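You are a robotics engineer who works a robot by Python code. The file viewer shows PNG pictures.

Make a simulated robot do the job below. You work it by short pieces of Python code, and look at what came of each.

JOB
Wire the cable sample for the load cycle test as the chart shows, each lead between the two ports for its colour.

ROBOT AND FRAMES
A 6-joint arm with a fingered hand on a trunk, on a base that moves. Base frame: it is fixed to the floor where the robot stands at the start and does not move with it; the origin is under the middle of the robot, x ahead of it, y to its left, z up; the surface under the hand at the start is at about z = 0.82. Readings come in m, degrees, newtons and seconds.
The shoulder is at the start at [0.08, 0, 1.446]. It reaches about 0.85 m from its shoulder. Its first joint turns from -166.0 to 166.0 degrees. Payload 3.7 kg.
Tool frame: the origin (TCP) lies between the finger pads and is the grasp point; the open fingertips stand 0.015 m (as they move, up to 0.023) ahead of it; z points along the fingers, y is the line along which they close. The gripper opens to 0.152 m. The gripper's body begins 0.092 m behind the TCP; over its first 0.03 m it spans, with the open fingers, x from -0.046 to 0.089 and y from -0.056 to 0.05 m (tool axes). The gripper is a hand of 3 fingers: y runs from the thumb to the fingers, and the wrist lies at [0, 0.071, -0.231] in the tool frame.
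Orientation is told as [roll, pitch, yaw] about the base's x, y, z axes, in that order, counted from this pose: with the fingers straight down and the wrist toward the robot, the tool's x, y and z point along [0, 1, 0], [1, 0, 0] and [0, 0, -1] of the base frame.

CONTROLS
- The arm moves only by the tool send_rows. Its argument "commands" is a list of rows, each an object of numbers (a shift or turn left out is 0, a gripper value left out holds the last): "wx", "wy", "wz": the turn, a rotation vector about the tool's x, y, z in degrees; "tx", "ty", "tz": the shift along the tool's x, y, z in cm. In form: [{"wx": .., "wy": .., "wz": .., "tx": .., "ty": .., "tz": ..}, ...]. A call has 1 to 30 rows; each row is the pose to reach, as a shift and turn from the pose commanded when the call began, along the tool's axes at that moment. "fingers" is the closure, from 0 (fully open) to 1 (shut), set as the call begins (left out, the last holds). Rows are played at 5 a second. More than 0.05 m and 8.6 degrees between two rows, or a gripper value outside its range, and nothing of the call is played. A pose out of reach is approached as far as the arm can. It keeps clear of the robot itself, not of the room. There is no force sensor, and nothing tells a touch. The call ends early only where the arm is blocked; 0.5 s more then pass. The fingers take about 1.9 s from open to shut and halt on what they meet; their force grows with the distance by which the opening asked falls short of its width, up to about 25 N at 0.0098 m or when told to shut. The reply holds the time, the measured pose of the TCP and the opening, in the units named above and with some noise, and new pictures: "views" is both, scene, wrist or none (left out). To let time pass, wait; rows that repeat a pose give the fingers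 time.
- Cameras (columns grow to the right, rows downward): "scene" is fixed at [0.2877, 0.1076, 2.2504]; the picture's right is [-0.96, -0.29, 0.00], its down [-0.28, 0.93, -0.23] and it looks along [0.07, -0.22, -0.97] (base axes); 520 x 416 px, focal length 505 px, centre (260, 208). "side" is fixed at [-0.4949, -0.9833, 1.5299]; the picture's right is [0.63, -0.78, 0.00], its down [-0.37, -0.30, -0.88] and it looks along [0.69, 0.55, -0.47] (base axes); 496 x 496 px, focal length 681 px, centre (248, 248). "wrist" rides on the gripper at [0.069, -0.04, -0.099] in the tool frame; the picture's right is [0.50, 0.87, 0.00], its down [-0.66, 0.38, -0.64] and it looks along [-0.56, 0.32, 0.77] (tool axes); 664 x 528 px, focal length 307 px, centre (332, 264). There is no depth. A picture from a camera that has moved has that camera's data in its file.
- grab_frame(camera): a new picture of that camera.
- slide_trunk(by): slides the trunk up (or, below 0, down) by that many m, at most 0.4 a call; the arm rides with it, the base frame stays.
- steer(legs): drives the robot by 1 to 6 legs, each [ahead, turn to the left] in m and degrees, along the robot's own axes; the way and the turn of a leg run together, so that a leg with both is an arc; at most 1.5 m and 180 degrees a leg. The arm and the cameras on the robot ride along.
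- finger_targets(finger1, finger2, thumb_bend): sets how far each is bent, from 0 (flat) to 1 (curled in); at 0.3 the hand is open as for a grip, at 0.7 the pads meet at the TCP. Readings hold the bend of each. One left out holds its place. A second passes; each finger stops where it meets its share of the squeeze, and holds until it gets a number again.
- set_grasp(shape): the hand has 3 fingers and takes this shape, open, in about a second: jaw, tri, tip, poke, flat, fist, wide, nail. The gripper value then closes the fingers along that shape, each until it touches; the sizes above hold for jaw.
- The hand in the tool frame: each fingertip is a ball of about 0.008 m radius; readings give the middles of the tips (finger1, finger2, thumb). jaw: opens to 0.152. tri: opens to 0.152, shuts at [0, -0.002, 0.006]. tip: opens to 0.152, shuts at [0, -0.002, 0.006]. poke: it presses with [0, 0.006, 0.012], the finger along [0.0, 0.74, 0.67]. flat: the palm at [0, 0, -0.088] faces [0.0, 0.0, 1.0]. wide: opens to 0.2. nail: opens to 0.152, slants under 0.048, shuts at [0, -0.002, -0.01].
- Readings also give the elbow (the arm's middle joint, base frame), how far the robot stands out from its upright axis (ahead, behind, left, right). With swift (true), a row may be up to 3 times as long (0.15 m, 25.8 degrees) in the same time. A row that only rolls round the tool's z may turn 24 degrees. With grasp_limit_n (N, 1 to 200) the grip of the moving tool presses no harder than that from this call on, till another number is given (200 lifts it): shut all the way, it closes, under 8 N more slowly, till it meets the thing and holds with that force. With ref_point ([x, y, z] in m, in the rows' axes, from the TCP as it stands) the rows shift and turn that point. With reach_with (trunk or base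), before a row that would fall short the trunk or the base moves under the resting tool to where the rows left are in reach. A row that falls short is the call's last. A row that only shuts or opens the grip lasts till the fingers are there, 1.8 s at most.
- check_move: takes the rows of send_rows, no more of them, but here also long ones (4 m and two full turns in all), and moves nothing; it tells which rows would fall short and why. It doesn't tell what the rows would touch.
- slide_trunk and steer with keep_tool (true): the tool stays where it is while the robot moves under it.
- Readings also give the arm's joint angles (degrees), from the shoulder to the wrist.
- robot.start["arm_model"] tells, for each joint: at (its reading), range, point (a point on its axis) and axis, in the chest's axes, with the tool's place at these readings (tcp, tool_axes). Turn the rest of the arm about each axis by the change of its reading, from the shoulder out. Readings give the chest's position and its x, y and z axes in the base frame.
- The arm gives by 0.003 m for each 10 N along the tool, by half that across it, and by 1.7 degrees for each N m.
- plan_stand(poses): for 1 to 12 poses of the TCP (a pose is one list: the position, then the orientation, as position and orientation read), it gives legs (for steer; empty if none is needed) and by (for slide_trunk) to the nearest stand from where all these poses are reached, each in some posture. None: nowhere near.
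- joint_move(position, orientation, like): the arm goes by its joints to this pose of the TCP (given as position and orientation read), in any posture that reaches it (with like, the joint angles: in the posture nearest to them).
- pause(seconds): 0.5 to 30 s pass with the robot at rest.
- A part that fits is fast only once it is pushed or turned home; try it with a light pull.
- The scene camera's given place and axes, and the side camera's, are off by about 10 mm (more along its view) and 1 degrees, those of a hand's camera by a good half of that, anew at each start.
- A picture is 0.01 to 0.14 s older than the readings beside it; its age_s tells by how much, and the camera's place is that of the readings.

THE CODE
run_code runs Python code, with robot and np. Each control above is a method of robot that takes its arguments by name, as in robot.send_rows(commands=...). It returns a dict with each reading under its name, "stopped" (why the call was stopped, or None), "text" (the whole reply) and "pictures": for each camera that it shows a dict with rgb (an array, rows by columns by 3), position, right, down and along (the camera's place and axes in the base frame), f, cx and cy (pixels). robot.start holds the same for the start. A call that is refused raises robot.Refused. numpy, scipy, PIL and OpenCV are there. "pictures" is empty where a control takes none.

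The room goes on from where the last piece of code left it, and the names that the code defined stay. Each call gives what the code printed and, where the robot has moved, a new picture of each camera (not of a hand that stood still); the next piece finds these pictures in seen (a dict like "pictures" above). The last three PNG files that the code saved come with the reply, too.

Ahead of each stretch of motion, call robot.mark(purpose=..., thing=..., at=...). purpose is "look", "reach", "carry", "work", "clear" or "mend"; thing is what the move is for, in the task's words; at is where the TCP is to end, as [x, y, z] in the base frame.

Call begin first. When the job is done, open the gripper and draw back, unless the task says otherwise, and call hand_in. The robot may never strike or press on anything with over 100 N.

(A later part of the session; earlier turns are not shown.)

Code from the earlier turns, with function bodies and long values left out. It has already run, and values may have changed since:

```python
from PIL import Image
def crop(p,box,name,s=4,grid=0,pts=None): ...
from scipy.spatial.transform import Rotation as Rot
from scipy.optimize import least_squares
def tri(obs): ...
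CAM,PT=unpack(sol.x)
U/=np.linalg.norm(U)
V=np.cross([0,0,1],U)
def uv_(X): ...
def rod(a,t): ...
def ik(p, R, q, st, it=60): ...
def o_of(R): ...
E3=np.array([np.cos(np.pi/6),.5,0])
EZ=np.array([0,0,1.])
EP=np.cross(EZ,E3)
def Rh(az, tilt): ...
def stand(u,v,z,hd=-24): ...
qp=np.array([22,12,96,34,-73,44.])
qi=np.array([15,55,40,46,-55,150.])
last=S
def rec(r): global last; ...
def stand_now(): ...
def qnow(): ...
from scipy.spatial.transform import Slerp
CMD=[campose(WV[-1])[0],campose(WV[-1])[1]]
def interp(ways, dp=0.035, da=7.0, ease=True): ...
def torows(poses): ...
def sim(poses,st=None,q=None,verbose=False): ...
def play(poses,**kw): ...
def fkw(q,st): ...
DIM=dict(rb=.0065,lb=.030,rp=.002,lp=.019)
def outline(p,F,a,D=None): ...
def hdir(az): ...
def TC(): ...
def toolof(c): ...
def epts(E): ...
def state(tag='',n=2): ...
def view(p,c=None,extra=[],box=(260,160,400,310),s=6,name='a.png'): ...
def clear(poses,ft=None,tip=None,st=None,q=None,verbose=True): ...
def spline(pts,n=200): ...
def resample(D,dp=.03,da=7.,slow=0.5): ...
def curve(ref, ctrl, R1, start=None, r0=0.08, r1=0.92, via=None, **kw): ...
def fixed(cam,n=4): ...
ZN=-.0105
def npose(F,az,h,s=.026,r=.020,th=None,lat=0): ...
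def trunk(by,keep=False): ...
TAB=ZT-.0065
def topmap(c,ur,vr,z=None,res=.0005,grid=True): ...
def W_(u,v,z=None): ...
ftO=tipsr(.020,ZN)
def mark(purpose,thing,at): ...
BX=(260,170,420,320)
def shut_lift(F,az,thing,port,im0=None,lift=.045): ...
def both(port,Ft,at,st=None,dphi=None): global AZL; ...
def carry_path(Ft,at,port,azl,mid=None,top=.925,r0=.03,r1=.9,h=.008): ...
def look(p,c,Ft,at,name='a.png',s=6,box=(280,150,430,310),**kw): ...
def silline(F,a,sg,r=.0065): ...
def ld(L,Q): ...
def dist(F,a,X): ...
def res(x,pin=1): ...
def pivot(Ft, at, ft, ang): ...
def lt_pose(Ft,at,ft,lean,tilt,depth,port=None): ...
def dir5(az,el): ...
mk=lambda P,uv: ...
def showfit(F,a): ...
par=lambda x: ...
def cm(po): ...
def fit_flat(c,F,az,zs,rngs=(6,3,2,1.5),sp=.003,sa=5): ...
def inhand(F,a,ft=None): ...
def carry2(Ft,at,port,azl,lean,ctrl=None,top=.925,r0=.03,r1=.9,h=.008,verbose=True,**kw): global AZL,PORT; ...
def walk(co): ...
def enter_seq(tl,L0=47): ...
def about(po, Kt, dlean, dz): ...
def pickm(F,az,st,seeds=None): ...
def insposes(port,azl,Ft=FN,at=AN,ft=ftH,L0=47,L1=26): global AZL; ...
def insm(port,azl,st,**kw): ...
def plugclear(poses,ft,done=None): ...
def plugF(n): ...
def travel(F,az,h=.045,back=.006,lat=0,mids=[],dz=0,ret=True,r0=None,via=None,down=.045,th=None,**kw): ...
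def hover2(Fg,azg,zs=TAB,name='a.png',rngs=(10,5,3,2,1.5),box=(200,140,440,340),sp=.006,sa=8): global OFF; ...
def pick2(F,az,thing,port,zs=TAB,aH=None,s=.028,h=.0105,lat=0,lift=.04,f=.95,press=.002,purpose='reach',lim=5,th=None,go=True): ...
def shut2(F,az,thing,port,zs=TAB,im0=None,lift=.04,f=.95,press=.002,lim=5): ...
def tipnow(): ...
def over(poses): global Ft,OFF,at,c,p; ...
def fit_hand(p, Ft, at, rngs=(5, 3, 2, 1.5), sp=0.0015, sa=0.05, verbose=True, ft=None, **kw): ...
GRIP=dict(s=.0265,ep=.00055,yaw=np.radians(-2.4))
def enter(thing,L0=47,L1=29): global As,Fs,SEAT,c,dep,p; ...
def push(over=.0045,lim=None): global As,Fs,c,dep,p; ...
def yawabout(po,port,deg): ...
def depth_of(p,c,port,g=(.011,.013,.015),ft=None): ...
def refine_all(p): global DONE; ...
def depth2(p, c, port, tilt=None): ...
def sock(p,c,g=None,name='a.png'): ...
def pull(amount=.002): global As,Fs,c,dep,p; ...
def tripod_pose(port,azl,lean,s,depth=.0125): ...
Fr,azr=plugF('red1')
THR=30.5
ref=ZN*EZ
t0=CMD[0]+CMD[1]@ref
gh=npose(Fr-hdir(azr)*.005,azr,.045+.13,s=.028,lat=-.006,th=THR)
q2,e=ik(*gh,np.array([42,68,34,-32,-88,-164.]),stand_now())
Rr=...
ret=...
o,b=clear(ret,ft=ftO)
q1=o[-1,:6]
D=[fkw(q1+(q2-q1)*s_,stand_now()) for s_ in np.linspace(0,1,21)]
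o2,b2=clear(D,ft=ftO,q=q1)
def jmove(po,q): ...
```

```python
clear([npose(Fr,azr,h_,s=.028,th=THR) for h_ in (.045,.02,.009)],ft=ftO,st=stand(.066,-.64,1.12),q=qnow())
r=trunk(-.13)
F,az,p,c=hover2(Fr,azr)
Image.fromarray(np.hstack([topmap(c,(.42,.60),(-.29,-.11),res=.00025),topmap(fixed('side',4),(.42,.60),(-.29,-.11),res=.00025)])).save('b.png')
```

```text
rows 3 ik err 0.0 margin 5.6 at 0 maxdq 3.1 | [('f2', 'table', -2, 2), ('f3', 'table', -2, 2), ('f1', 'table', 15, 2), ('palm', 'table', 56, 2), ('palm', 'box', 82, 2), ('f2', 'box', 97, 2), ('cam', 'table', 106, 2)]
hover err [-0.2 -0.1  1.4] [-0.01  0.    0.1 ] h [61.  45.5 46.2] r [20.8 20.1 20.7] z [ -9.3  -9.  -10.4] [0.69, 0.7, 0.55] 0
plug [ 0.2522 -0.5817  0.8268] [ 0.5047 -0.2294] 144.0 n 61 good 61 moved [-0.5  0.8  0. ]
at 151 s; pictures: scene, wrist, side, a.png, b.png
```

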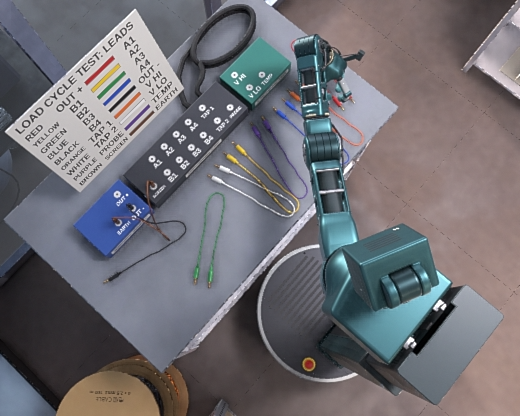

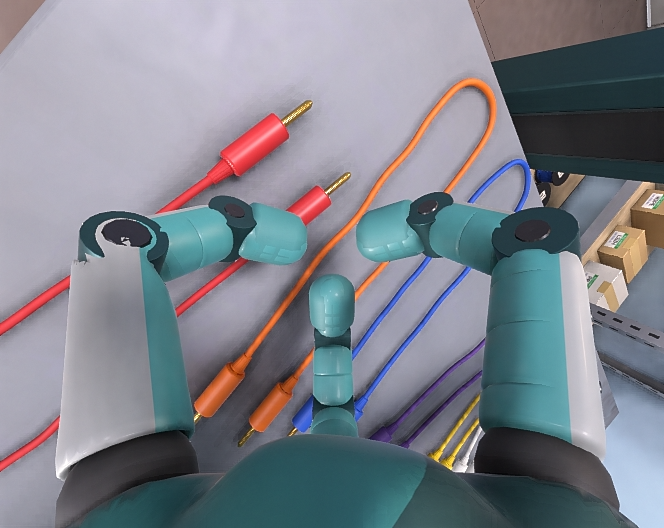

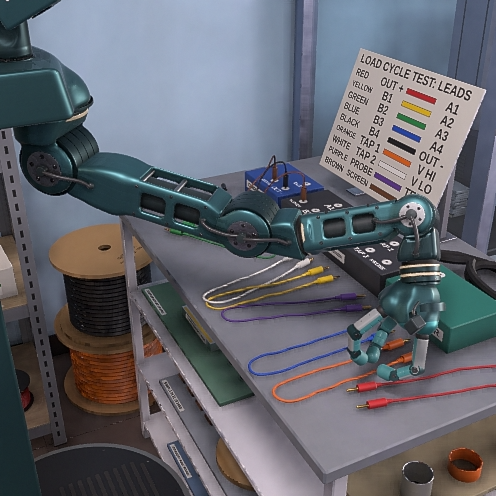

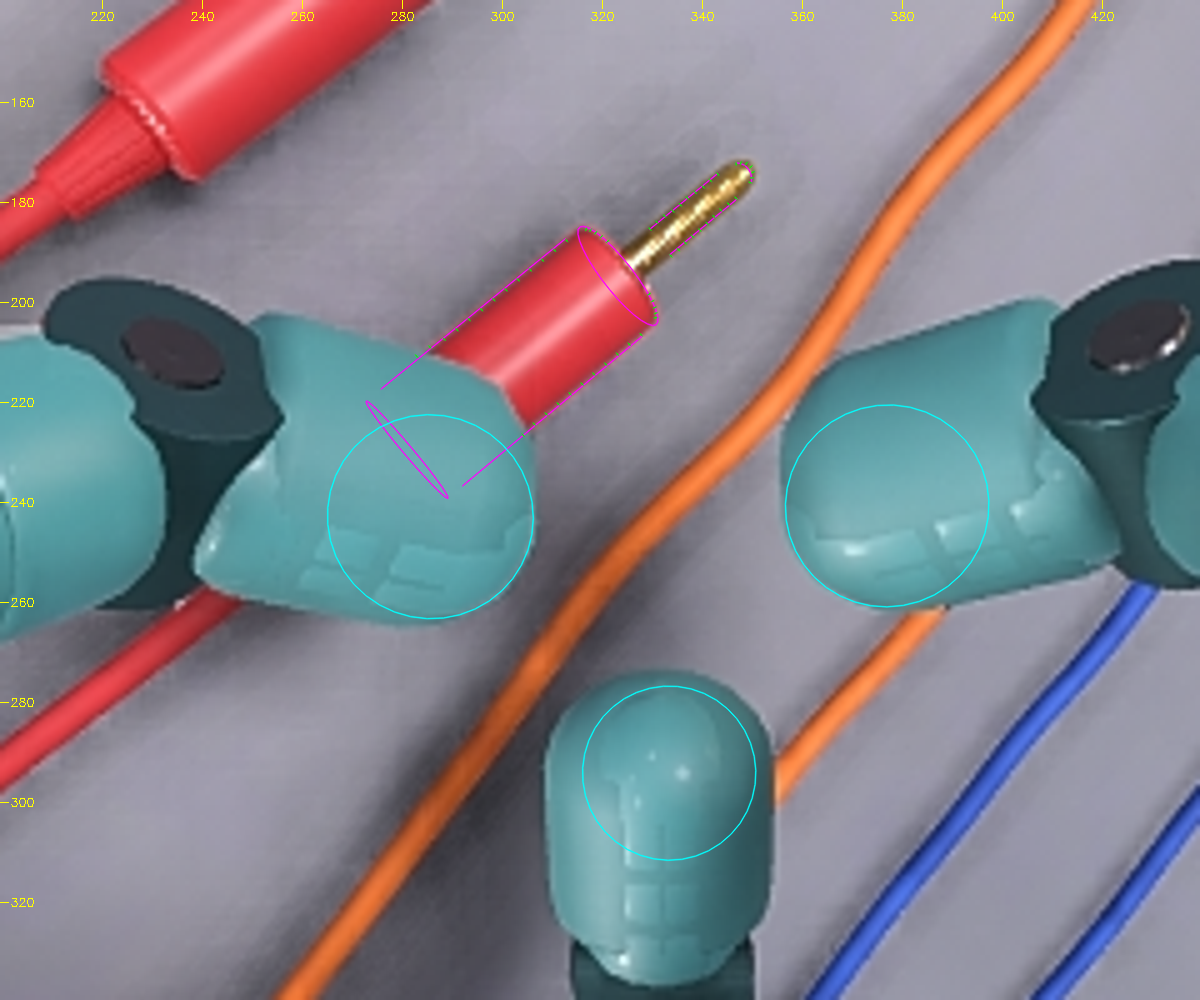

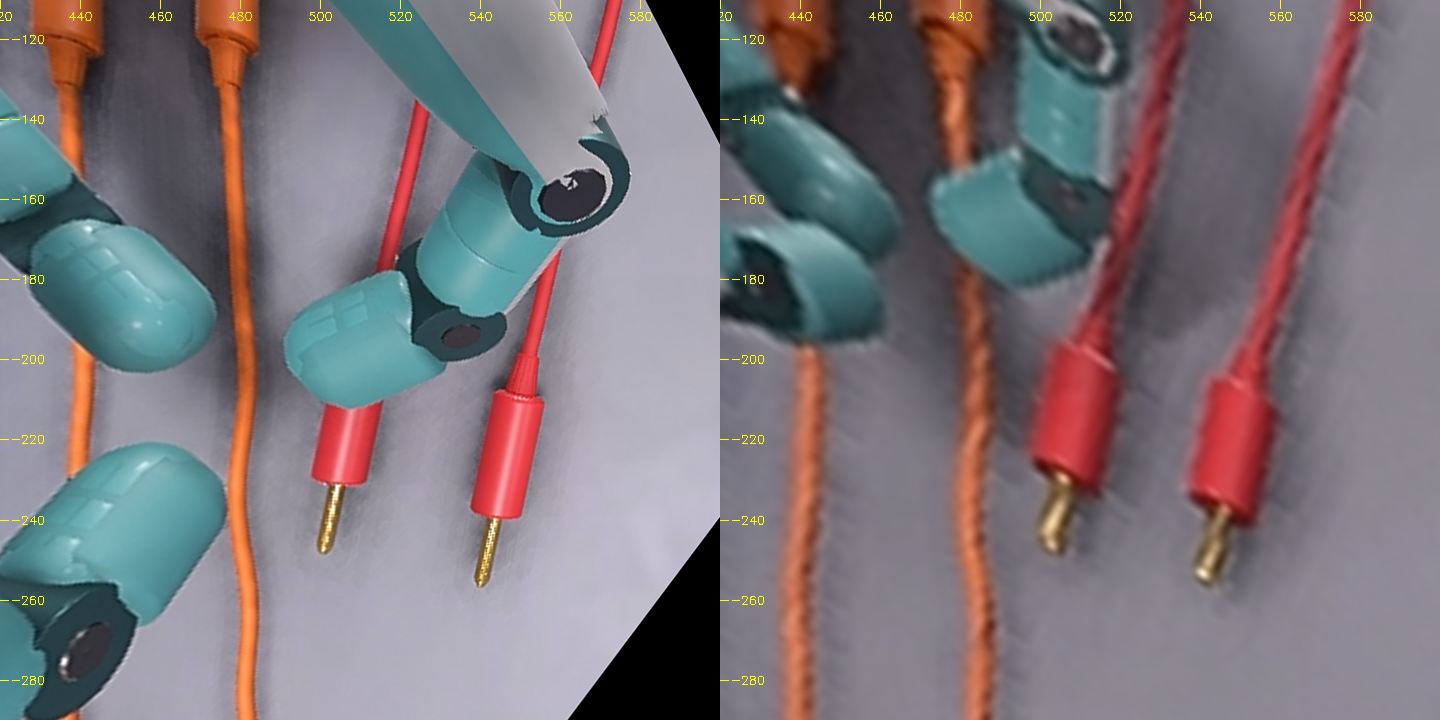

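```python
def pick2(F,az,thing,port,zs=TAB,aH=None,s=.028,h=.0105,lat=0,lift=.04,f=.95,press=.002,purpose='reach',lim=5,th=None,go=True,roll=0,hmax=.0135):
    aH=az if aH is None else aH; FH=F-hdir(az)*s+hdir(aH)*s; z=zs-TAB
    def P(h_,l_):
        p_,R_=npose(FH,aH,z+h_,s,lat=l_,th=th); K=p_+R_@(-.01*E3+ZN*EZ); Rr=rod(hdir(aH),np.radians(roll)); return cm((K+Rr@(p_-K),Rr@R_))
    g=P(h,0); mark(purpose,thing,g[0])
    poses=interp([P(.022,lat)+(.013,),P(.0165,lat*.68)+(.02,),P(.013,lat*.35)+(.02,),g+(.02,)]) if lat else interp([P(h+.013,0)+(.014,),g+(.0068,)]); clear(poses)
    r=play(poses); p0,c0=state('down',1)
    F,az,E=fit_flat(c0,F,az,zs); a,R=toolof(c0); print('down',inhand(R.T@(F-a),R.T@hdir(az)))
    im0=view(p0,extra=outline(c0,F,hdir(az)),box=BX,s=4,name=None)
    hh=(np.array(last['fingertips'])@R.T+a)[1:,2]-zs; yaw=np.degrees(np.arcsin((R.T@hdir(az))@EP))
    if hh.mean()>hmax-.0005 or abs(yaw)>6 or not go: Image.fromarray(im0).save('a.png'); print('HOLD: tips',hh,'yaw',yaw); return None,(F,az)
    return shut2(F,az,thing,port,zs,im0,lift,f,press,lim)
def shut2(F,az,thing,port,zs=TAB,im0=None,lift=.04,f=.95,press=.002,lim=5):
    global GRIP
    r=play([(CMD[0]+[0,0,-press],CMD[1])]*3,fingers=f,grasp_limit_n=lim); p,c=state('shut',1); a,R=toolof(c)
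    F,az,E=fit_flat(c,F,az,zs,rngs=(8,4,2,1.5)); Ft,at=R.T@(F-a),R.T@hdir(az); print('shut',inhand(Ft,at))
    ft=np.array(last['fingertips']); s0=(Ft-ft[1:].mean(0))@at; GRIP=dict(s=s0,ep=(Ft-at*s0)@EP,yaw=np.arcsin(at@EP))
    ims=[x for x in (im0,view(p,extra=outline(TC(),Ft,at)+epts(E),box=BX,s=4,name=None)) if x is not None]
    if lift:
        mark('carry',thing,PT[port]+[0,0,.03])
        r=play(interp([(CMD[0]+[0,0,.016],CMD[1],.008),(CMD[0]+[0,0,max(lift,.017)],CMD[1],.016)])); p,c=state('lift',3)
        Ft,at,E=fit_hand(p,Ft,at); print('lift',inhand(Ft,at))
        ims.append(view(p,extra=outline(TC(),Ft,at)+epts(E),box=BX,s=4,name=None))
    Image.fromarray(np.hstack(ims)).save('a.png'); return Ft,at
Ft,at=pick2(F,az,'red lead plug','OUT+',lat=-.008,th=THR,roll=-3.5,h=.011,press=.0025,lift=.03)
```

```text
rows 5 ik err 0.0 margin 6.3 at 0 maxdq 2.6 | [('f3', 'table', -4, 4), ('f2', 'table', -1, 4), ('f1', 'table', 15, 4), ('palm', 'table', 57, 4), ('palm', 'box', 85, 3), ('f2', 'box', 98, 0), ('cam', 'table', 101, 4)]
down err [-0.2 -1.2  2.2] [-0.26  0.24 -0.04] h [26.4 11.8  9.9] r [20.8 20.1 20. ] z [-9.3 -9.  -9.5] [0.69, 0.7, 0.56] 0
down phi 59.5 yaw -0.1 s 26.5 d 4.7 lat 1.6
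shut err [ 0.4 -0.8  3.3] [-0.4   0.02  0.01] h [22.3 12.3 10.5] r [12.4 13.9 14.8] z [-11.2 -10.4  -9.9] [0.74, 0.72, 0.59] 0
shut phi 59.6 yaw 1.4 s 26.5 d 5.1 lat 0.2
lift err [ 0.5 -1.1  2.1] [-0.16  0.21  0.03] h [50.5 40.7 39.2] r [ 9.9 13.6 14.8] z [-11.9  -9.3  -9.9] [0.75, 0.72, 0.59] 0
hand F [12.4 -0.5  9.2] tip [28.  -0.6 19.5] n 41 good 33
lift phi 56.8 yaw -0.3 s 26.4 d 5.2 lat 0.1
at 154 s; pictures: scene, wrist, side, a.png
```

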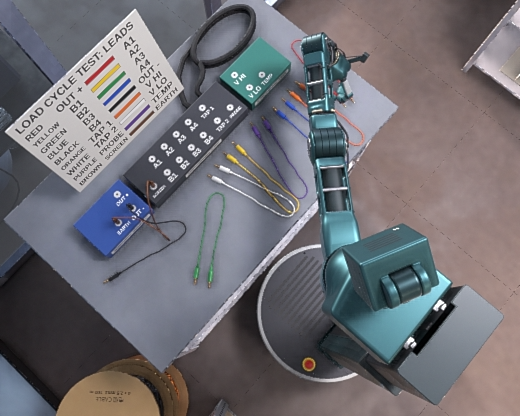

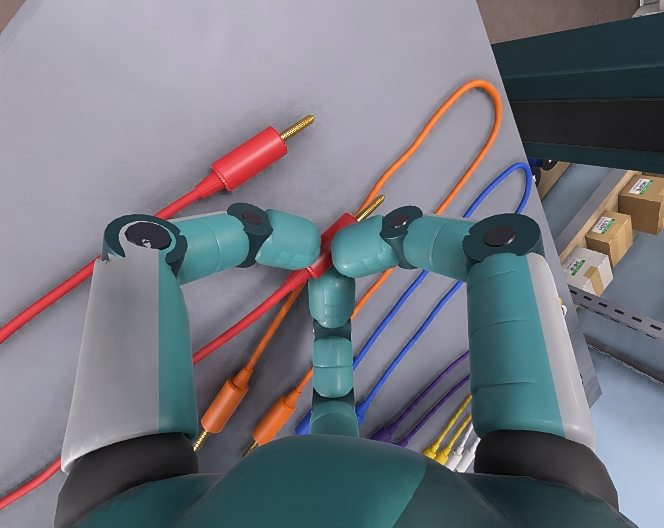

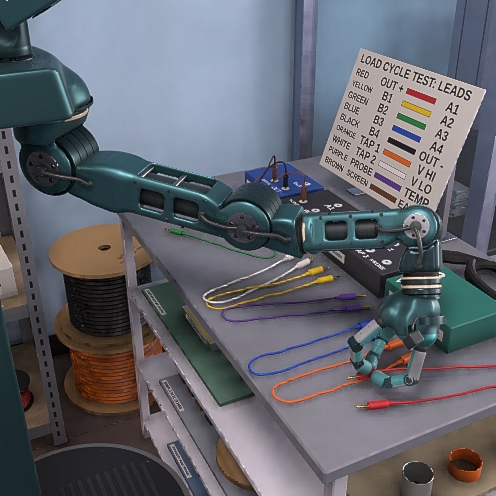

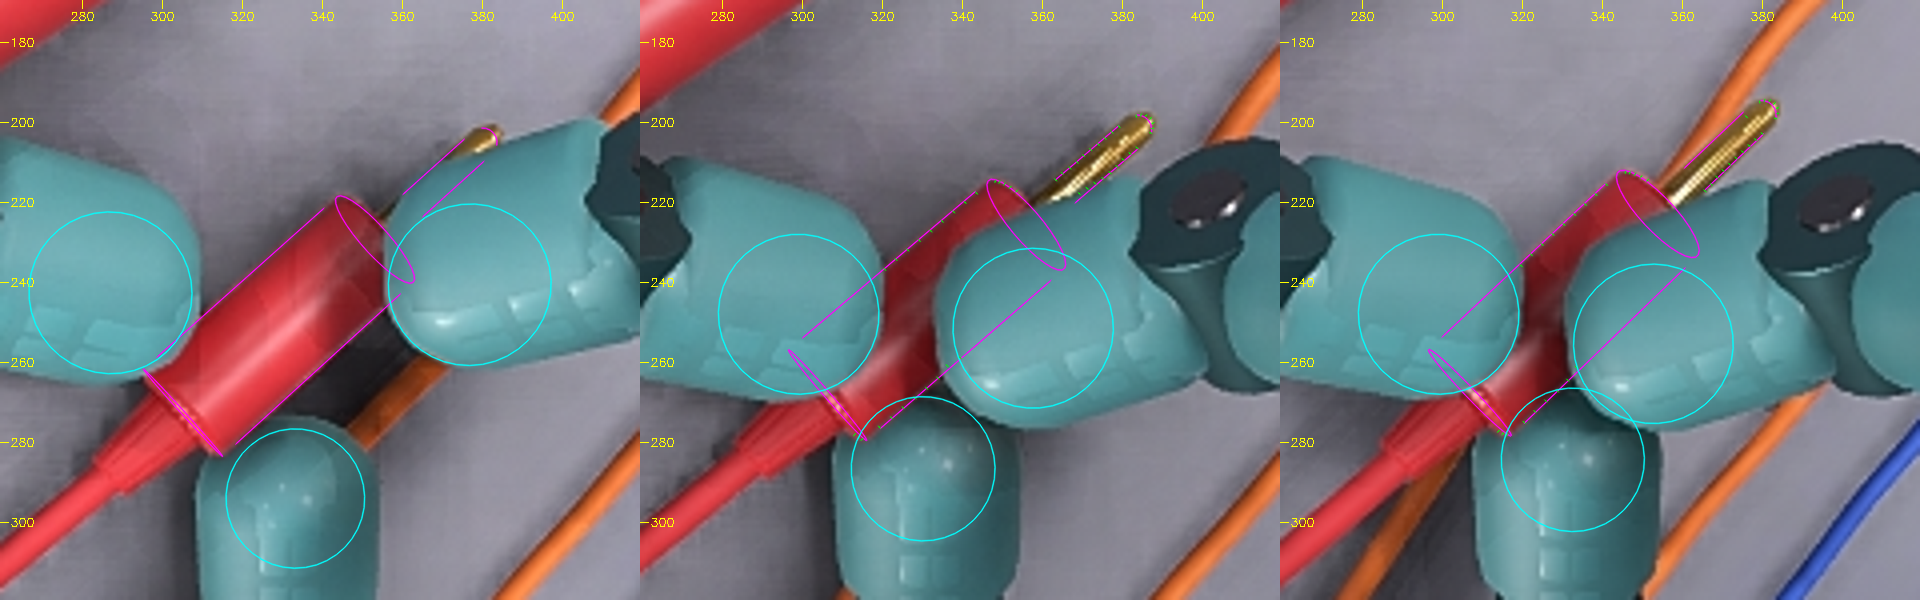

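```python
KP=Ft-at*.026
def wristpath(ctrl,W,st,q0,ref,n=240):
    # ref follows a spline; W: list of (s,j4,j5,j6)
    P=spline(ctrl); ss=np.linspace(0,1,len(P)); W=np.array(W,float); q=np.array(q0,float); out=[]; Q=[]
    from scipy.interpolate import PchipInterpolator
    f_=PchipInterpolator(W[:,0],W[:,1:])
    for X,s_ in zip(P,ss):
        w=f_(s_)
        def rs(x): p_,R_=fkw(np.r_[x,w],st); return (p_+R_@ref-X)*100
        q=np.r_[least_squares(rs,q[:3]).x,w]; p_,R_=fkw(q,st); out.append((X-R_@ref,R_)); Q.append(q)
    return out,np.array(Q)
UP=.30; st1=(stand_now()[0],stand_now()[1],-24,stand_now()[3]+UP)
q0,e=ik(CMD[0],CMD[1],qnow(),stand_now()); K0=CMD[0]+CMD[1]@KP+[0,0,UP]; print(q0.round(0),uv_(K0),K0[2])
qe,e=ik(*(lambda R_:(W_(.035,-.075,1.345)-R_@KP,R_))(Rh(-60,55)),qp,st1); print(qe.round(0),e)
D,Q=wristpath([K0,W_(.48,-.19,1.27),W_(.39,-.17,1.345),W_(.2,-.14,1.355),W_(.035,-.075,1.345)],[(0,*q0[3:]),(.5,-10,-104,-50),(1,*qe[3:])],st1,q0,KP)
for P,q_ in list(zip(D,Q))[::len(D)//12]:
    X=P[0]+P[1]@KP; rear=-P[1]@at; print(uv_(X).round(2),round(X[2],2),q_.round(0),'hand elev',round(np.degrees(np.arcsin(P[1][2,2]))),'rear elev',round(np.degrees(np.arcsin(rear[2]))),'rear az',round(np.degrees(np.arctan2(rear[1],rear[0]))))
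rows1=resample(D,dp=.04,da=8.1); print(len(rows1))
```

```text
[  44.   72.   31.  -29.  -91. -165.] [ 0.5096 -0.2052] 1.1529568068723202
[ -13.   54.  128.    2. -136.   95.] 6.838654276804228e-06
[ 0.51 -0.21] 1.15 [  44.   72.   31.  -29.  -91. -165.] hand elev -59 rear elev 3 rear az -36
[ 0.49 -0.2 ] 1.2 [  45.   86.   10.  -26.  -92. -148.] hand elev -62 rear elev 6 rear az -52
[ 0.48 -0.19] 1.24 [  47.   97.   -3.  -22.  -94. -131.] hand elev -63 rear elev 9 rear az -70
[ 0.45 -0.19] 1.27 [  47.  105.  -14.  -19.  -96. -113.] hand elev -63 rear elev 10 rear az -89
[ 0.43 -0.18] 1.3 [ 47. 112. -25. -16. -98. -94.] hand elev -63 rear elev 10 rear az -107
[ 0.4  -0.17] 1.31 [  45.  118.  -34.  -13. -101.  -75.] hand elev -65 rear elev 11 rear az -124
[ 0.37 -0.17] 1.33 [  41.  123.  -41.  -11. -103.  -54.] hand elev -69 rear elev 14 rear az -139
[ 0.34 -0.16] 1.34 [  36.  126.  -46.   -8. -107.  -34.] hand elev -75 rear elev 20 rear az -153
[ 0.3  -0.16] 1.34 [  28.  128.  -48.   -6. -111.  -12.] hand elev -81 rear elev 28 rear az -165
[ 0.25 -0.14] 1.35 [  20.  127.  -46.   -4. -115.   11.] hand elev -78 rear elev 38 rear az -179
[ 0.2  -0.13] 1.35 [  10.  122.  -40.   -2. -121.   34.] hand elev -67 rear elev 46 rear az 164
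[ 0.14 -0.11] 1.35 [  -0.  115.  -28.    0. -127.   58.] hand elev -53 rear elev 48 rear az 140
[ 0.07 -0.09] 1.35 [ -10.  103.   -6.    2. -134.   83.] hand elev -43 rear elev 38 rear az 120
28
at 154 s; pictures: none, as the robot has not moved
```

```python
def rep(D,Q,k=12):
    for P,q_ in list(zip(D,Q))[::len(D)//k]+[(D[-1],Q[-1])]:
        X=P[0]+P[1]@KP; rear=-P[1]@at; print(uv_(X).round(2),round(X[2],2),q_.round(0),'hand elev',round(np.degrees(np.arcsin(P[1][2,2]))),'rear elev',round(np.degrees(np.arcsin(rear[2]))),'rear az',round(np.degrees(np.arctan2(rear[1],rear[0]))))
D,Q=wristpath([K0,W_(.455,-.235,1.245),W_(.37,-.25,1.325),W_(.2,-.2,1.355),W_(.03,-.08,1.345)],[(0,*q0[3:]),(.2,-22,-100,-135),(.5,-10,-104,-50),(1,5,-104,85)],st1,q0,KP)
rep(D,Q); rows1=resample(D,dp=.04,da=8.2); print(len(rows1))
```

```text
[ 0.51 -0.21] 1.15 [  44.   72.   31.  -29.  -91. -165.] hand elev -59 rear elev 3 rear az -36
[ 0.48 -0.22] 1.19 [  45.   84.   13.  -26.  -96. -155.] hand elev -55 rear elev 0 rear az -48
[ 0.46 -0.23] 1.23 [  47.   93.   -1.  -23.  -99. -142.] hand elev -53 rear elev -2 rear az -62
[ 0.44 -0.23] 1.25 [  49.  101.  -14.  -20. -101. -126.] hand elev -52 rear elev -3 rear az -80
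[ 0.41 -0.24] 1.28 [  50.  110.  -28.  -17. -102. -104.] hand elev -54 rear elev -2 rear az -101
[ 0.38 -0.24] 1.29 [  49.  118.  -41.  -14. -103.  -79.] hand elev -59 rear elev 3 rear az -123
[ 0.36 -0.23] 1.31 [  45.  125.  -52.  -11. -104.  -55.] hand elev -68 rear elev 11 rear az -141
[ 0.32 -0.23] 1.32 [  40.  131.  -60.   -8. -104.  -33.] hand elev -77 rear elev 20 rear az -155
[ 0.29 -0.22] 1.33 [  32.  135.  -65.   -5. -104.  -11.] hand elev -84 rear elev 29 rear az -168
[ 0.24 -0.21] 1.34 [  22.  136.  -66.   -3. -104.   11.] hand elev -79 rear elev 37 rear az 179
[ 0.19 -0.18] 1.35 [  11.  135.  -64.   -0. -104.   33.] hand elev -69 rear elev 40 rear az 163
[ 0.14 -0.15] 1.35 [   0.  131.  -56.    2. -104.   55.] hand elev -60 rear elev 39 rear az 148
[ 0.06 -0.1 ] 1.35 [  -9.  123.  -42.    4. -104.   76.] hand elev -54 rear elev 31 rear az 134
[ 0.03 -0.08] 1.34 [ -12.  119.  -33.    5. -104.   85.] hand elev -53 rear elev 26 rear az 129
27
at 154 s; pictures: none, as the robot has not moved
```

```python
from scipy.interpolate import PchipInterpolator,CubicSpline
def solveq(X,ref,st,qg,wt=(0,.003,.003,.03,.02,.3)):
    qg=np.array(qg,float)
    def rs(q): p_,R_=fkw(q,st); return np.r_[(p_+R_@ref-X)*100,(q-qg)*np.array(wt)]
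    return least_squares(rs,np.clip(qg,[-160,-60,28,-160,-107,-168],[160,120,140,160,50,168]),bounds=([-161,-61,27,-161,-108,-169],[161,121,141,161,51,169])).x
def jspline(Qs,st,n=240):
    Qs=np.array(Qs); t_=np.r_[0,np.cumsum(np.linalg.norm(np.diff(Qs,axis=0),axis=1))]; Q=CubicSpline(t_/t_[-1],Qs,bc_type='natural')(np.linspace(0,1,n))
    return [fkw(q,st) for q in Q],Q
Qs=[q0]+[solveq(W_(*x),KP,st1,qg) for x,qg in [((.49,-.2,1.27),[44,80,50,-22,-98,-135]),((.41,-.19,1.345),[38,78,65,-12,-102,-65]),((.23,-.15,1.355),[15,68,85,0,-102,15]),((.03,-.08,1.345),[-12,65,92,5,-102,85])]]
D,Q=jspline(Qs,st1); rep(D,Q); print(Q.min(0).round(0),Q.max(0).round(0)); rows1=resample(D,dp=.04,da=8.2); print(len(rows1))
```

```text
[ 0.51 -0.21] 1.15 [  44.   72.   31.  -29.  -91. -165.] hand elev -59 rear elev 3 rear az -36
[ 0.49 -0.2 ] 1.25 [  40.   83.   26.  -47. -106. -140.] hand elev -64 rear elev 9 rear az -64
[ 0.5  -0.18] 1.31 [  41.   84.   38.  -51. -117. -120.] hand elev -82 rear elev 28 rear az -90
[ 0.52 -0.17] 1.32 [  45.   75.   65.  -42. -124. -105.] hand elev -73 rear elev 40 rear az -119
[ 0.51 -0.17] 1.32 [  49.   60.   99.  -26. -125.  -91.] hand elev -46 rear elev 41 rear az -146
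[ 0.46 -0.19] 1.33 [  52.   42.  129.   -9. -117.  -76.] hand elev -20 rear elev 33 rear az -162
[ 0.38 -0.19] 1.36 [ 49.  24. 146.   1. -99. -56.] hand elev 5 rear elev 16 rear az -167
[ 0.31 -0.19] 1.38 [ 40.  10. 150.   2. -75. -32.] hand elev 28 rear elev -10 rear az -162
[ 0.27 -0.18] 1.37 [ 28.   1. 146.  -1. -54.  -6.] hand elev 42 rear elev -36 rear az -152
[ 0.22 -0.14] 1.35 [ 15.  -1. 140.  -5. -46.  19.] hand elev 42 rear elev -58 rear az -143
[ 0.17 -0.09] 1.34 [  2.   7. 138.  -9. -56.  43.] hand elev 30 rear elev -77 rear az -169
[ 0.11 -0.06] 1.34 [ -9.  20. 139. -11. -79.  65.] hand elev 10 rear elev -67 rear az 118
[ 0.03 -0.08] 1.34 [ -20.   36.  141.  -13. -108.   85.] hand elev -12 rear elev -43 rear az 109
[ -20.   -1.   26.  -51. -125. -165.] [ 52.  85. 150.   3. -46.  85.]
42
at 154 s; pictures: none, as the robot has not moved
```

```python
def optpath(q0,st,ref,tgt,qend,N=14,wq=(0,0,0,.01,.0,.3),j5min=-108):
    # tgt(s)->(X,weights) ; smooth joint path
    ss=np.linspace(0,1,N+1)[1:]; init=np.array([q0+(np.array(qend)-q0)*np.array([s_,min(1,2.5*s_),min(1,2.5*s_),s_,min(1,2.5*s_),s_]) for s_ in ss])
    def rs(x):
        Q=np.vstack([q0,x.reshape(N,6)]); r=[]
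        for q,s_ in zip(Q[1:],ss):
            p_,R_=fkw(q,st); X,w=tgt(s_); e=p_+R_@ref-X; r.append(np.array([e@U,e@V,e[2]])*100*w)
        return np.concatenate(r+[np.diff(Q,2,axis=0).ravel()*.35,np.diff(Q,axis=0).ravel()*.05,(Q[-1]-qend)*np.array(wq)])
    lo_=np.tile([-161,-61,25,-161,j5min,-169],N); hi_=np.tile([161,121,141,161,51,169],N)
    x=least_squares(rs,np.clip(init.ravel(),lo_+.1,hi_-.1),bounds=(lo_,hi_),max_nfev=60).x
    return np.vstack([q0,x.reshape(N,6)])
UP=.35; st1=(stand_now()[0],stand_now()[1],-24,stand_now()[3]+UP); K0=CMD[0]+CMD[1]@KP+[0,0,UP]
Pth=PchipInterpolator([0,.2,.4,.7,1],[K0,W_(.54,-.14,1.34),W_(.53,-.09,1.42),W_(.42,-.01,1.435),W_(.275,.035,1.41)])
Qs=optpath(q0,st1,KP,lambda s_:(Pth(s_),np.array([.5,.3,.6])*(4 if s_>.99 else 1)),[5,78,55,10,-104,120])
D,Q=jspline(Qs,st1); rep(D,Q); print(Q.min(0).round(0),Q.max(0).round(0)); rows1=resample(D,dp=.04,da=8.2); print(len(rows1))
```

```text
[ 0.51 -0.21] 1.2 [  44.   72.   31.  -29.  -91. -165.] hand elev -59 rear elev 3 rear az -36
[ 0.53 -0.18] 1.26 [  42.   76.   34.  -41.  -96. -143.] hand elev -71 rear elev 16 rear az -55
[ 0.54 -0.15] 1.32 [  39.   80.   36.  -52. -100. -121.] hand elev -78 rear elev 34 rear az -72
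[ 0.54 -0.12] 1.36 [  35.   81.   38.  -61. -104.  -98.] hand elev -67 rear elev 54 rear az -90
[ 0.54 -0.1 ] 1.4 [  30.   81.   39.  -70. -107.  -75.] hand elev -50 rear elev 72 rear az -127
[ 0.53 -0.08] 1.42 [  26.   79.   38.  -76. -108.  -51.] hand elev -33 rear elev 72 rear az 155
[ 0.51 -0.05] 1.43 [  21.   76.   37.  -81. -108.  -26.] hand elev -16 rear elev 55 rear az 127
[ 0.47 -0.03] 1.43 [  17.   73.   35.  -84. -107.   -2.] hand elev 0 rear elev 35 rear az 121
[ 0.43 -0.01] 1.44 [  13.   70.   33.  -85. -103.   23.] hand elev 15 rear elev 14 rear az 123
[0.4 0. ] 1.43 [ 10.  68.  31. -86. -98.  48.] hand elev 27 rear elev -7 rear az 129
[0.36 0.01] 1.43 [  6.  67.  28. -86. -92.  72.] hand elev 35 rear elev -29 rear az 135
[0.31 0.02] 1.42 [  2.  67.  26. -86. -86.  96.] hand elev 36 rear elev -51 rear az 139
[0.28 0.03] 1.41 [ -2.  68.  25. -86. -80. 119.] hand elev 30 rear elev -71 rear az 129
[  -2.   67.   25.  -86. -108. -165.] [ 44.  81.  39. -29. -80. 119.]
36
at 154 s; pictures: none, as the robot has not moved
```

```python
def optpath(q0,st,ref,tgt,qend,N=14,wq=(0,0,0,.05,.0,.3),j5min=-109,elev=-35):
    ss=np.linspace(0,1,N+1)[1:]; init=np.array([q0+(np.array(qend)-q0)*np.array([s_,min(1,2.5*s_),min(1,2.5*s_),s_,min(1,2.5*s_),s_]) for s_ in ss])
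    def rs(x):
        Q=np.vstack([q0,x.reshape(N,6)]); r=[]
        for q,s_ in zip(Q[1:],ss):
            p_,R_=fkw(q,st); X,w=tgt(s_); e=p_+R_@ref-X; r.append(np.r_[np.array([e@U,e@V,e[2]])*100*w,max(0,np.degrees(np.arcsin(R_[2,2]))-elev)*.25,q[3]*.03])
        return np.concatenate(r+[np.diff(Q,2,axis=0).ravel()*.35,np.diff(Q,axis=0).ravel()*.05,(Q[-1]-qend)*np.array(wq)])
    lo_=np.tile([-161,-61,22,-161,j5min,-169],N); hi_=np.tile([161,121,141,161,51,169],N)
    x=least_squares(rs,np.clip(init.ravel(),lo_+.1,hi_-.1),bounds=(lo_,hi_),max_nfev=60).x
    return np.vstack([q0,x.reshape(N,6)])
Pth=PchipInterpolator([0,.2,.4,.7,1],[K0,W_(.54,-.14,1.33),W_(.53,-.09,1.40),W_(.42,-.01,1.415),W_(.275,.04,1.40)])
Qs=optpath(q0,st1,KP,lambda s_:(Pth(s_),np.array([.3,.2,.6])*(4 if s_>.99 else 1)),[5,85,45,10,-104,110])
D,Q=jspline(Qs,st1); rep(D,Q); print(Q.min(0).round(0),Q.max(0).round(0)); rows1=resample(D,dp=.04,da=8.2); print(len(rows1))
```

```text
[ 0.51 -0.21] 1.2 [  44.   72.   31.  -29.  -91. -165.] hand elev -59 rear elev 3 rear az -36
[ 0.52 -0.18] 1.26 [  47.   79.   30.  -24.  -95. -143.] hand elev -73 rear elev 18 rear az -59
[ 0.53 -0.15] 1.31 [  50.   85.   28.  -19. -100. -121.] hand elev -72 rear elev 26 rear az -86
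[ 0.54 -0.12] 1.35 [  51.   89.   26.  -14. -103.  -99.] hand elev -63 rear elev 27 rear az -112
[ 0.54 -0.09] 1.38 [  49.   92.   25.  -10. -106.  -76.] hand elev -54 rear elev 22 rear az -136
[ 0.53 -0.06] 1.4 [  47.   94.   23.   -7. -108.  -52.] hand elev -48 rear elev 16 rear az -155
[ 0.52 -0.02] 1.41 [  42.   94.   22.   -4. -109.  -29.] hand elev -44 rear elev 10 rear az -173
[0.49 0.01] 1.41 [  37.   95.   22.   -1. -109.   -6.] hand elev -42 rear elev 5 rear az 171
[0.45 0.03] 1.41 [  31.   95.   22.    1. -109.   17.] hand elev -42 rear elev 1 rear az 155
[0.41 0.03] 1.41 [  26.   95.   22.    3. -109.   41.] hand elev -44 rear elev 0 rear az 138
[0.37 0.04] 1.41 [  22.   95.   23.    4. -107.   64.] hand elev -47 rear elev -1 rear az 120
[0.32 0.04] 1.41 [  18.   95.   24.    6. -104.   87.] hand elev -52 rear elev 0 rear az 101
[0.27 0.04] 1.4 [  15.   94.   25.    7. -100.  109.] hand elev -58 rear elev 5 rear az 84
[  15.   72.   22.  -29. -109. -165.] [ 51.  95.  31.   7. -91. 109.]
32
at 154 s; pictures: none, as the robot has not moved
```

```python
mark('carry','red lead to OUT+',PT['OUT+']+[0,0,.03])
r=trunk(UP); print(last['chest position'],last['time'])
k=int(len(D)*5.3/12); A_=resample(D[:k+1],dp=.04,da=8.2); B_=resample(D[k:],dp=.035,da=8.0); print(len(A_),len(B_))
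clear(A_)
r=play(A_); p,c=state('high',2); Ft,at,E=fit_hand(p,Ft,at); print(inhand(Ft,at),last['joint angles'])
```

```text
[0.063, -0.0134, 1.4705] 159.3
17 17
rows 17 ik err 0.0 margin 6.3 at 16 maxdq 9.3 | [('f2', 'box', 359, 0), ('f3', 'box', 367, 0), ('f3', 'table', 383, 0), ('f1', 'box', 383, 0), ('f2', 'table', 386, 0), ('f1', 'table', 396, 0), ('palm', 'box', 406, 0)]
high err [ 0.2 -1.1  0.8] [ 0.14 -0.1   0.1 ] h [593.  595.9 578.9] r [ 9.9 13.6 14.8] z [-11.9  -9.3  -8.7] [0.75, 0.72, 0.59] 0
hand F [13.3 -0.1  8.1] tip [29.9  0.1 16.7] n 50 good 37
phi 62.4 yaw 0.5 s 25.9 d 5.7 lat -0.0 [45.6, 97.4, 0.0, 15.3, -5.5, -104.4, -44.9]
at 165 s; pictures: scene, wrist, side
```

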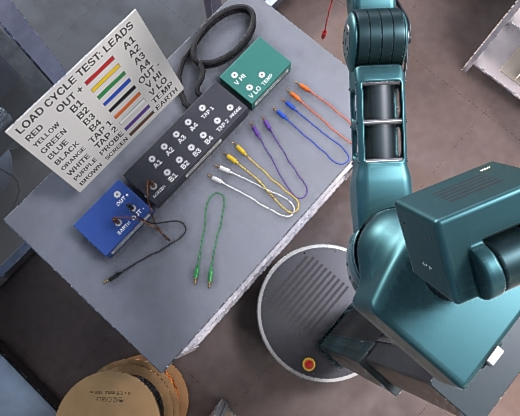

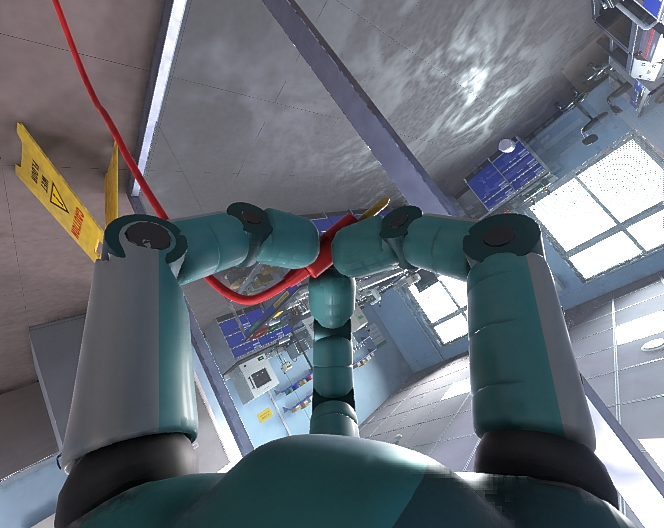

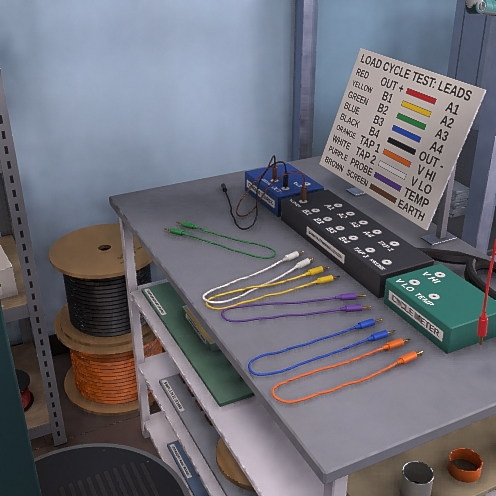

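```python
for k_ in range(2):
    cs=fixed('side',1); cc=fixed('scene',1)
    def redpts(c_,box):
        a=c_['rgb'][box[1]:box[3],box[0]:box[2]]; m=(a[...,0]>a[...,1]*1.8)&(a[...,0]>a[...,2]*1.5)&(a[...,0]>70); yy,xx=np.nonzero(m); return np.c_[xx+box[0],yy+box[1]]
    s1=redpts(cs,(450,250,496,370)); s2=redpts(cc,(300,0,345,60)); print(s1[s1[:,1]>=s1[:,1].max()-1].mean(0),s2[s2[:,1]>=s2[:,1].max()-1].mean(0))
Image.fromarray(np.hstack([crop(cs,(446,290,496,360),None,8,10),crop(cc,(295,0,345,70),None,8,10)])).save('a.png')
K=CMD[0]+CMD[1]@KP; print(uv_(K),K[2])
```

```text
[472.8571 334.2857] [321.8  41.4]
[472.8571 334.2857] [321.8  41.4]
[ 0.5308 -0.048 ] 1.4035497278561813
at 167 s; pictures: a.png
```

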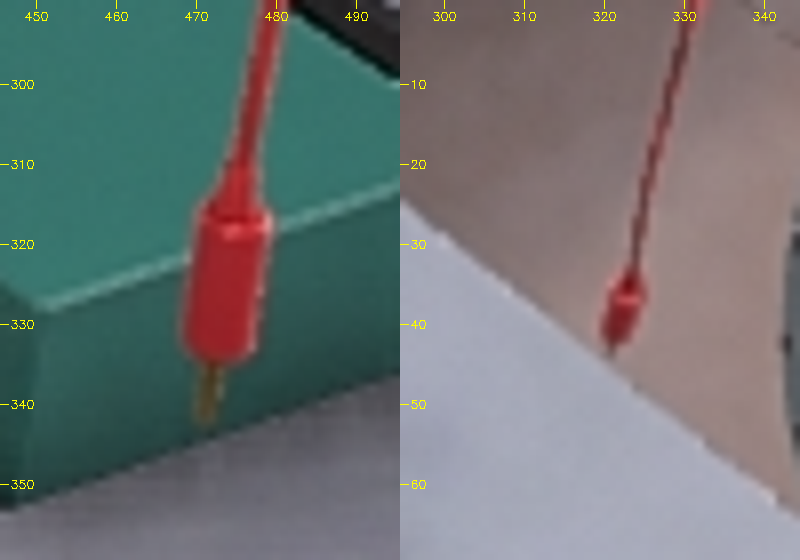

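```python
T=tri([(cs,np.array([471.8,343.])),(cc,np.array([321.2,44.5]))]); print(uv_(T),T[2],'below pinch',K[2]-T[2],'offset',uv_(T)-uv_(K))
rr=robot.check_move(commands=torows(B_)); print(rr['text'])
print(sim(B_)[:, :6].round(0)[::4], stand_now())
```

```text
[ 0.5781 -0.0791] 0.9123955885287919 below pinch 0.4911541393273894 offset [ 0.0473 -0.0311]
every row is in reach
fingertips at the last pose, as now bent (base frame): [[0.592, -0.494, 1.415], [0.58, -0.48, 1.407], [0.604, -0.482, 1.401]]
[[  44.   94.   23.   -5. -109.  -40.]
 [  35.   95.   22.   -0. -109.    1.]
 [  26.   95.   22.    3. -109.   42.]
 [  19.   95.   24.    5. -105.   79.]
 [  15.   94.   25.    7. -100.  109.]] (0.0618, -0.0156, -23.9, 1.4706)
at 167 s; pictures: scene, wrist, side
```

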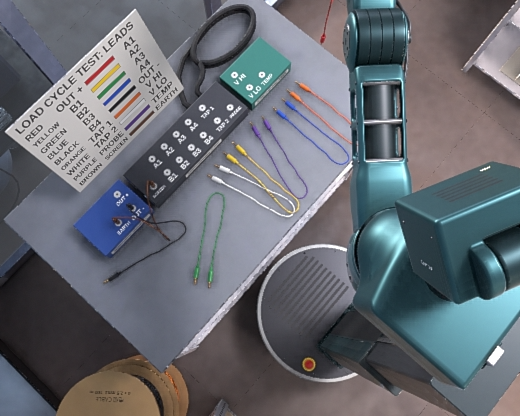

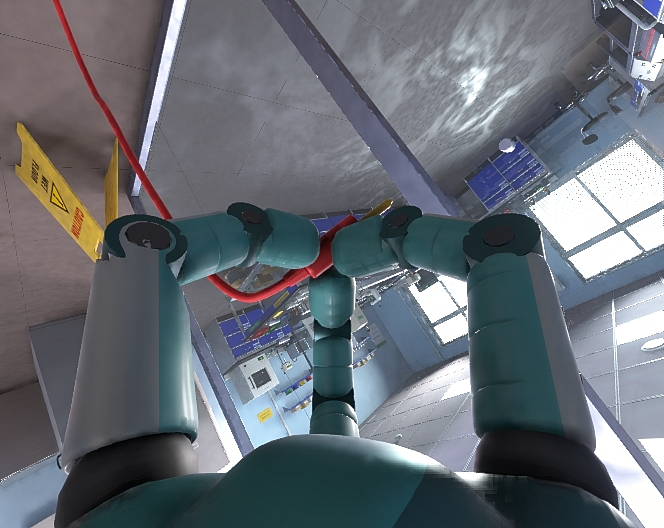

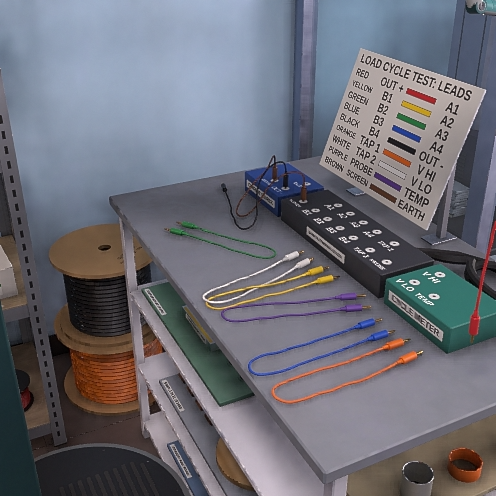

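```python
p,c=state('high',1); Ft2,at2,E=fit_hand(p,Ft,at,rngs=(7,4,2,1.5)); print(inhand(Ft2,at2))
view(p,extra=outline(TC(),Ft2,at2)+epts(E),box=(270,170,420,310),s=6)
```

```text
high err [ 0.1 -1.1  0.8] [ 0.14 -0.09  0.11] h [593.  595.9 578.9] r [ 9.9 13.6 14.8] z [-11.9  -9.3  -8.7] [0.75, 0.72, 0.59] 0
hand F [14.   0.   6.6] tip [31.   0.3 14.4] n 49 good 42
phi 65.4 yaw 0.8 s 25.5 d 5.5 lat 0.0
at 167 s; pictures: a.png
```

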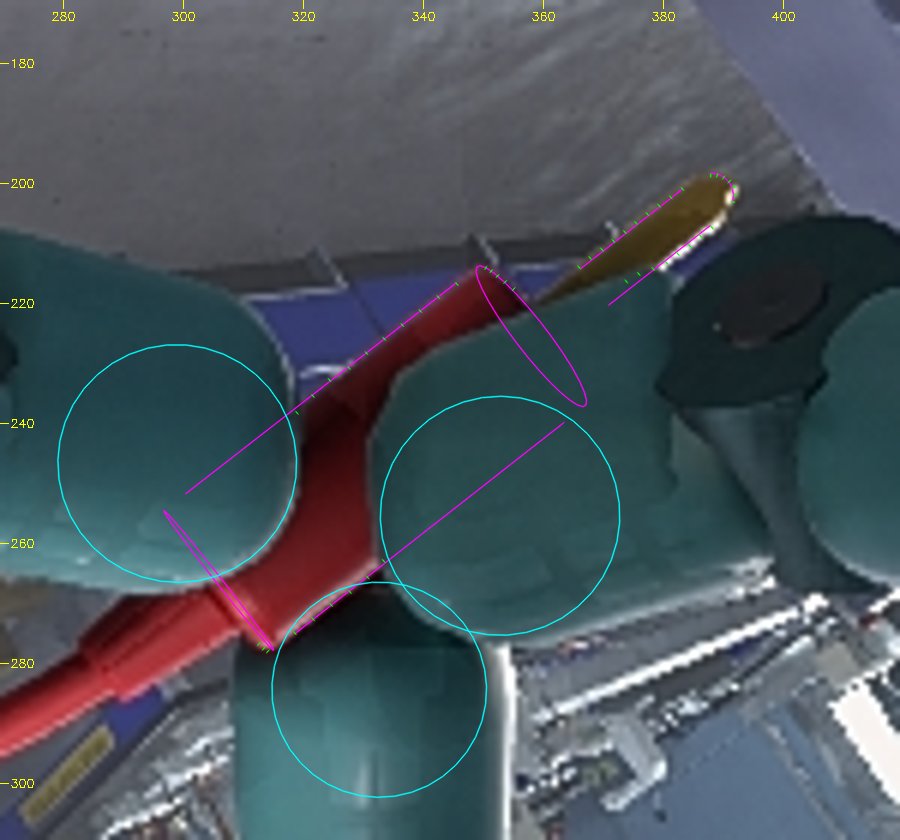

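```python
Ft,at=Ft2,at2; ft0=np.array(last['fingertips']); KP=Ft-at*.0255
for L0 in (47,40,34):
    for a in (-110,-116,-122,-128):
        P_=insposes('OUT+',a,Ft,at,ft0,L0=L0,L1=24); o,b=clear(P_,ft=ft0,st=stand(.066,-.64,1.27),q=qi,verbose=False)
        print(L0,a,'chart',{k[0]:round(v[0]*1000) for k,v in b.items() if k[1]=='chart' and v[0]<.04},plugclear(P_,ft0),[(z,int(insm('OUT+',a,stand(.066,-.64,z),Ft=Ft,at=at,ft=ft0,L0=L0,L1=24))) for z in (1.22,1.26,1.30,1.34,1.38)])
```

```text
47 -110 chart {'f3': 35, 'cam': -14} (8, 'f2', 'OUT-', 3) [(1.22, 21), (1.26, -99), (1.3, -99), (1.34, -99), (1.38, -99)]
47 -116 chart {'f3': 34, 'cam': -4} (7, 'f2', 'OUT-', 3) [(1.22, 13), (1.26, 17), (1.3, -99), (1.34, -99), (1.38, -99)]
47 -122 chart {'f3': 34, 'cam': 7} (7, 'f2', 'OUT-', 3) [(1.22, 5), (1.26, 8), (1.3, 13), (1.34, -99), (1.38, -99)]
47 -128 chart {'f3': 34, 'cam': 18} (8, 'f2', 'OUT-', 3) [(1.22, -2), (1.26, 0), (1.3, 4), (1.34, 10), (1.38, -99)]
40 -110 chart {'f3': 35, 'cam': -9} (8, 'f2', 'OUT-', 3) [(1.22, 21), (1.26, -99), (1.3, -99), (1.34, -99), (1.38, -99)]
40 -116 chart {'f3': 34, 'cam': 0} (7, 'f2', 'OUT-', 3) [(1.22, 12), (1.26, 17), (1.3, 8), (1.34, -99), (1.38, -99)]
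40 -122 chart {'f3': 34, 'cam': 10} (7, 'f2', 'OUT-', 3) [(1.22, 3), (1.26, 8), (1.3, 13), (1.34, -99), (1.38, -99)]
40 -128 chart {'f3': 34, 'cam': 20} (8, 'f2', 'OUT-', 3) [(1.22, -4), (1.26, 0), (1.3, 4), (1.34, 10), (1.38, -99)]
34 -110 chart {'f3': 35, 'cam': -7} (8, 'f2', 'OUT-', 3) [(1.22, 20), (1.26, 20), (1.3, -99), (1.34, -99), (1.38, -99)]
34 -116 chart {'f3': 34, 'cam': 2} (7, 'f2', 'OUT-', 3) [(1.22, 11), (1.26, 17), (1.3, 20), (1.34, -99), (1.38, -99)]
34 -122 chart {'f3': 34, 'cam': 11} (7, 'f2', 'OUT-', 3) [(1.22, 3), (1.26, 8), (1.3, 13), (1.34, -99), (1.38, -99)]
34 -128 chart {'f3': 34, 'cam': 21} (8, 'f2', 'OUT-', 3) [(1.22, -5), (1.26, 0), (1.3, 4), (1.34, 10), (1.38, -99)]
at 167 s; pictures: none, as the robot has not moved
```

```python
AZL=-127; PORT='OUT+'; OFF=np.array([.0005,.0012,-.0005]); DT=.14
po=cm(lt_pose(Ft,at,ft0,44,21,-.10-DT)); Ke=po[0]+po[1]@KP
P1=D[-1]; K1=P1[0]+P1[1]@KP
Psp=spline([K1,W_(.19,.042,1.355),W_(.06,.045,1.27),W_(-.08,.05,1.195),Ke]); sl=Slerp([0,1],Rot.from_matrix([P1[1],po[1]])); Rs=sl(np.clip(np.linspace(0,1,len(Psp))/.95,0,1)).as_matrix()
DC=[(X-R_@KP,R_) for X,R_ in zip(Psp,Rs)]
allp=resample(D[k:]+DC[1:],dp=.042,da=8.2); o,b=clear(allp,tip=Ft+at*DIM['lp'])
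for P,q_ in list(zip(allp,o))[12:]:
    X=P[0]+P[1]@KP; rear=-P[1]@at; print(uv_(X).round(3),round(X[2],3),q_[:7].round(0),'rear',round(np.degrees(np.arcsin(rear[2]))),round(np.degrees(np.arctan2(rear[1],rear[0]))))
```

```text
rows 28 ik err 0.0 margin 1.9 at 26 maxdq 11.6 | [('cam', 'chart', 100, 27), ('f3', 'chart', 120, 27), ('tip', 'chart', 145, 27), ('f1', 'chart', 149, 27), ('palm', 'chart', 153, 27), ('f2', 'chart', 163, 27), ('tip', 'plug OUT-', 205, 27)]
[0.326 0.036] 1.406 [  18.   95.   24.    6. -104.   86.    0.] rear -8 104
[0.304 0.036] 1.403 [  17.   94.   25.    6. -102.   97.    0.] rear -7 96
[0.283 0.037] 1.4 [  15.   94.   25.    7. -101.  106.    0.] rear -5 88
[0.255 0.039] 1.389 [  14.   91.   30.    9. -102.  113.    0.] rear -1 84
[0.219 0.04 ] 1.369 [  13.   87.   37.   14. -104.  120.    0.] rear 4 81
[0.183 0.042] 1.348 [  12.   83.   43.   18. -104.  128.    0.] rear 10 78
[0.146 0.043] 1.326 [  11.   78.   49.   23. -103.  135.    0.] rear 17 76
[0.111 0.044] 1.305 [  10.   73.   54.   28. -101.  142.    0.] rear 23 74
[0.077 0.045] 1.284 [  9.  68.  59.  32. -97. 149.   0.] rear 30 71
[0.042 0.046] 1.263 [  8.  63.  63.  35. -93. 155.   0.] rear 36 69
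[0.007 0.047] 1.243 [  6.  58.  67.  38. -87. 160.   0.] rear 43 67
[-0.028  0.049] 1.224 [  5.  54.  69.  40. -80. 164.   0.] rear 50 65
[-0.065  0.051] 1.204 [  2.  49.  70.  43. -72. 168.   0.] rear 56 63
[-0.101  0.055] 1.185 [ -0.  45.  70.  45. -63. 170.   0.] rear 63 60
[-0.136  0.06 ] 1.167 [ -3.  43.  67.  48. -54. 170.   0.] rear 69 57
[-0.154  0.062] 1.158 [ -5.  43.  64.  48. -51. 169.   0.] rear 69 57
at 167 s; pictures: none, as the robot has not moved
```

```python
AZL=-118; po=cm(lt_pose(Ft,at,ft0,44,21,-.10-DT)); Ke=po[0]+po[1]@KP; AZL=-127
Psp=spline([K1,W_(.19,.042,1.355),W_(.06,.045,1.27),W_(-.08,.052,1.195),Ke]); sl=Slerp([0,1],Rot.from_matrix([P1[1],po[1]])); Rs=sl(np.linspace(0,1,len(Psp))).as_matrix()
DC=[(X-R_@KP,R_) for X,R_ in zip(Psp,Rs)]
allp=resample(D[k:]+DC[1:],dp=.04,da=8.2); o,b=clear(allp,tip=Ft+at*DIM['lp']); assert o[:,7].min()>4
clear([(po[0]-[0,0,DT],po[1])],st=stand(.066,-.64,1.33),q=o[-1,:6])
mark('carry','red lead plug into OUT+',PT['OUT+']+[0,0,.03])
r=play(allp,grasp_limit_n=8)
assert not r['stopped']
r=trunk(-DT); p,c=state('above',2); Ft2,at2,E=fit_hand(p,Ft,at,rngs=(7,4,2,1.5)); print(inhand(Ft2,at2),last['joint angles'])
view(p,extra=outline(TC(),Ft2,at2)+epts(E),box=(270,170,420,310),s=5)
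```

```text
rows 29 ik err 0.0 margin 5.9 at 5 maxdq 11.6 | [('cam', 'chart', 84, 28), ('f3', 'chart', 119, 28), ('palm', 'chart', 143, 28), ('tip', 'chart', 145, 28), ('f1', 'chart', 145, 28), ('f2', 'chart', 165, 28), ('flange', 'chart', 191, 28)]
rows 1 ik err 0.0 margin 17.8 at 0 maxdq 0 | [('cam', 'chart', 36, 0), ('f3', 'chart', 71, 0), ('f1', 'plug OUT-', 91, 0), ('f1', 'plug SCREEN', 92, 0), ('palm', 'chart', 95, 0), ('f1', 'chart', 97, 0), ('f2', 'plug OUT-', 101, 0)]
above err [0.3 0.9 2.2] [-0.15  0.12 -0.23] h [192.3 201.1 203.1] r [ 9.5 13.6 15.1] z [-11.7  -9.3  -9.8] [0.75, 0.72, 0.59] 1
hand F [14.  -0.5  7.2] tip [30.6 -0.5 15.8] n 50 good 43
phi 62.7 yaw -0.3 s 26.2 d 5.4 lat 0.2 [-3.1, 49.1, 0.0, 51.9, 59.0, -55.7, 155.8]
at 176 s; pictures: scene, wrist, side, a.png
```

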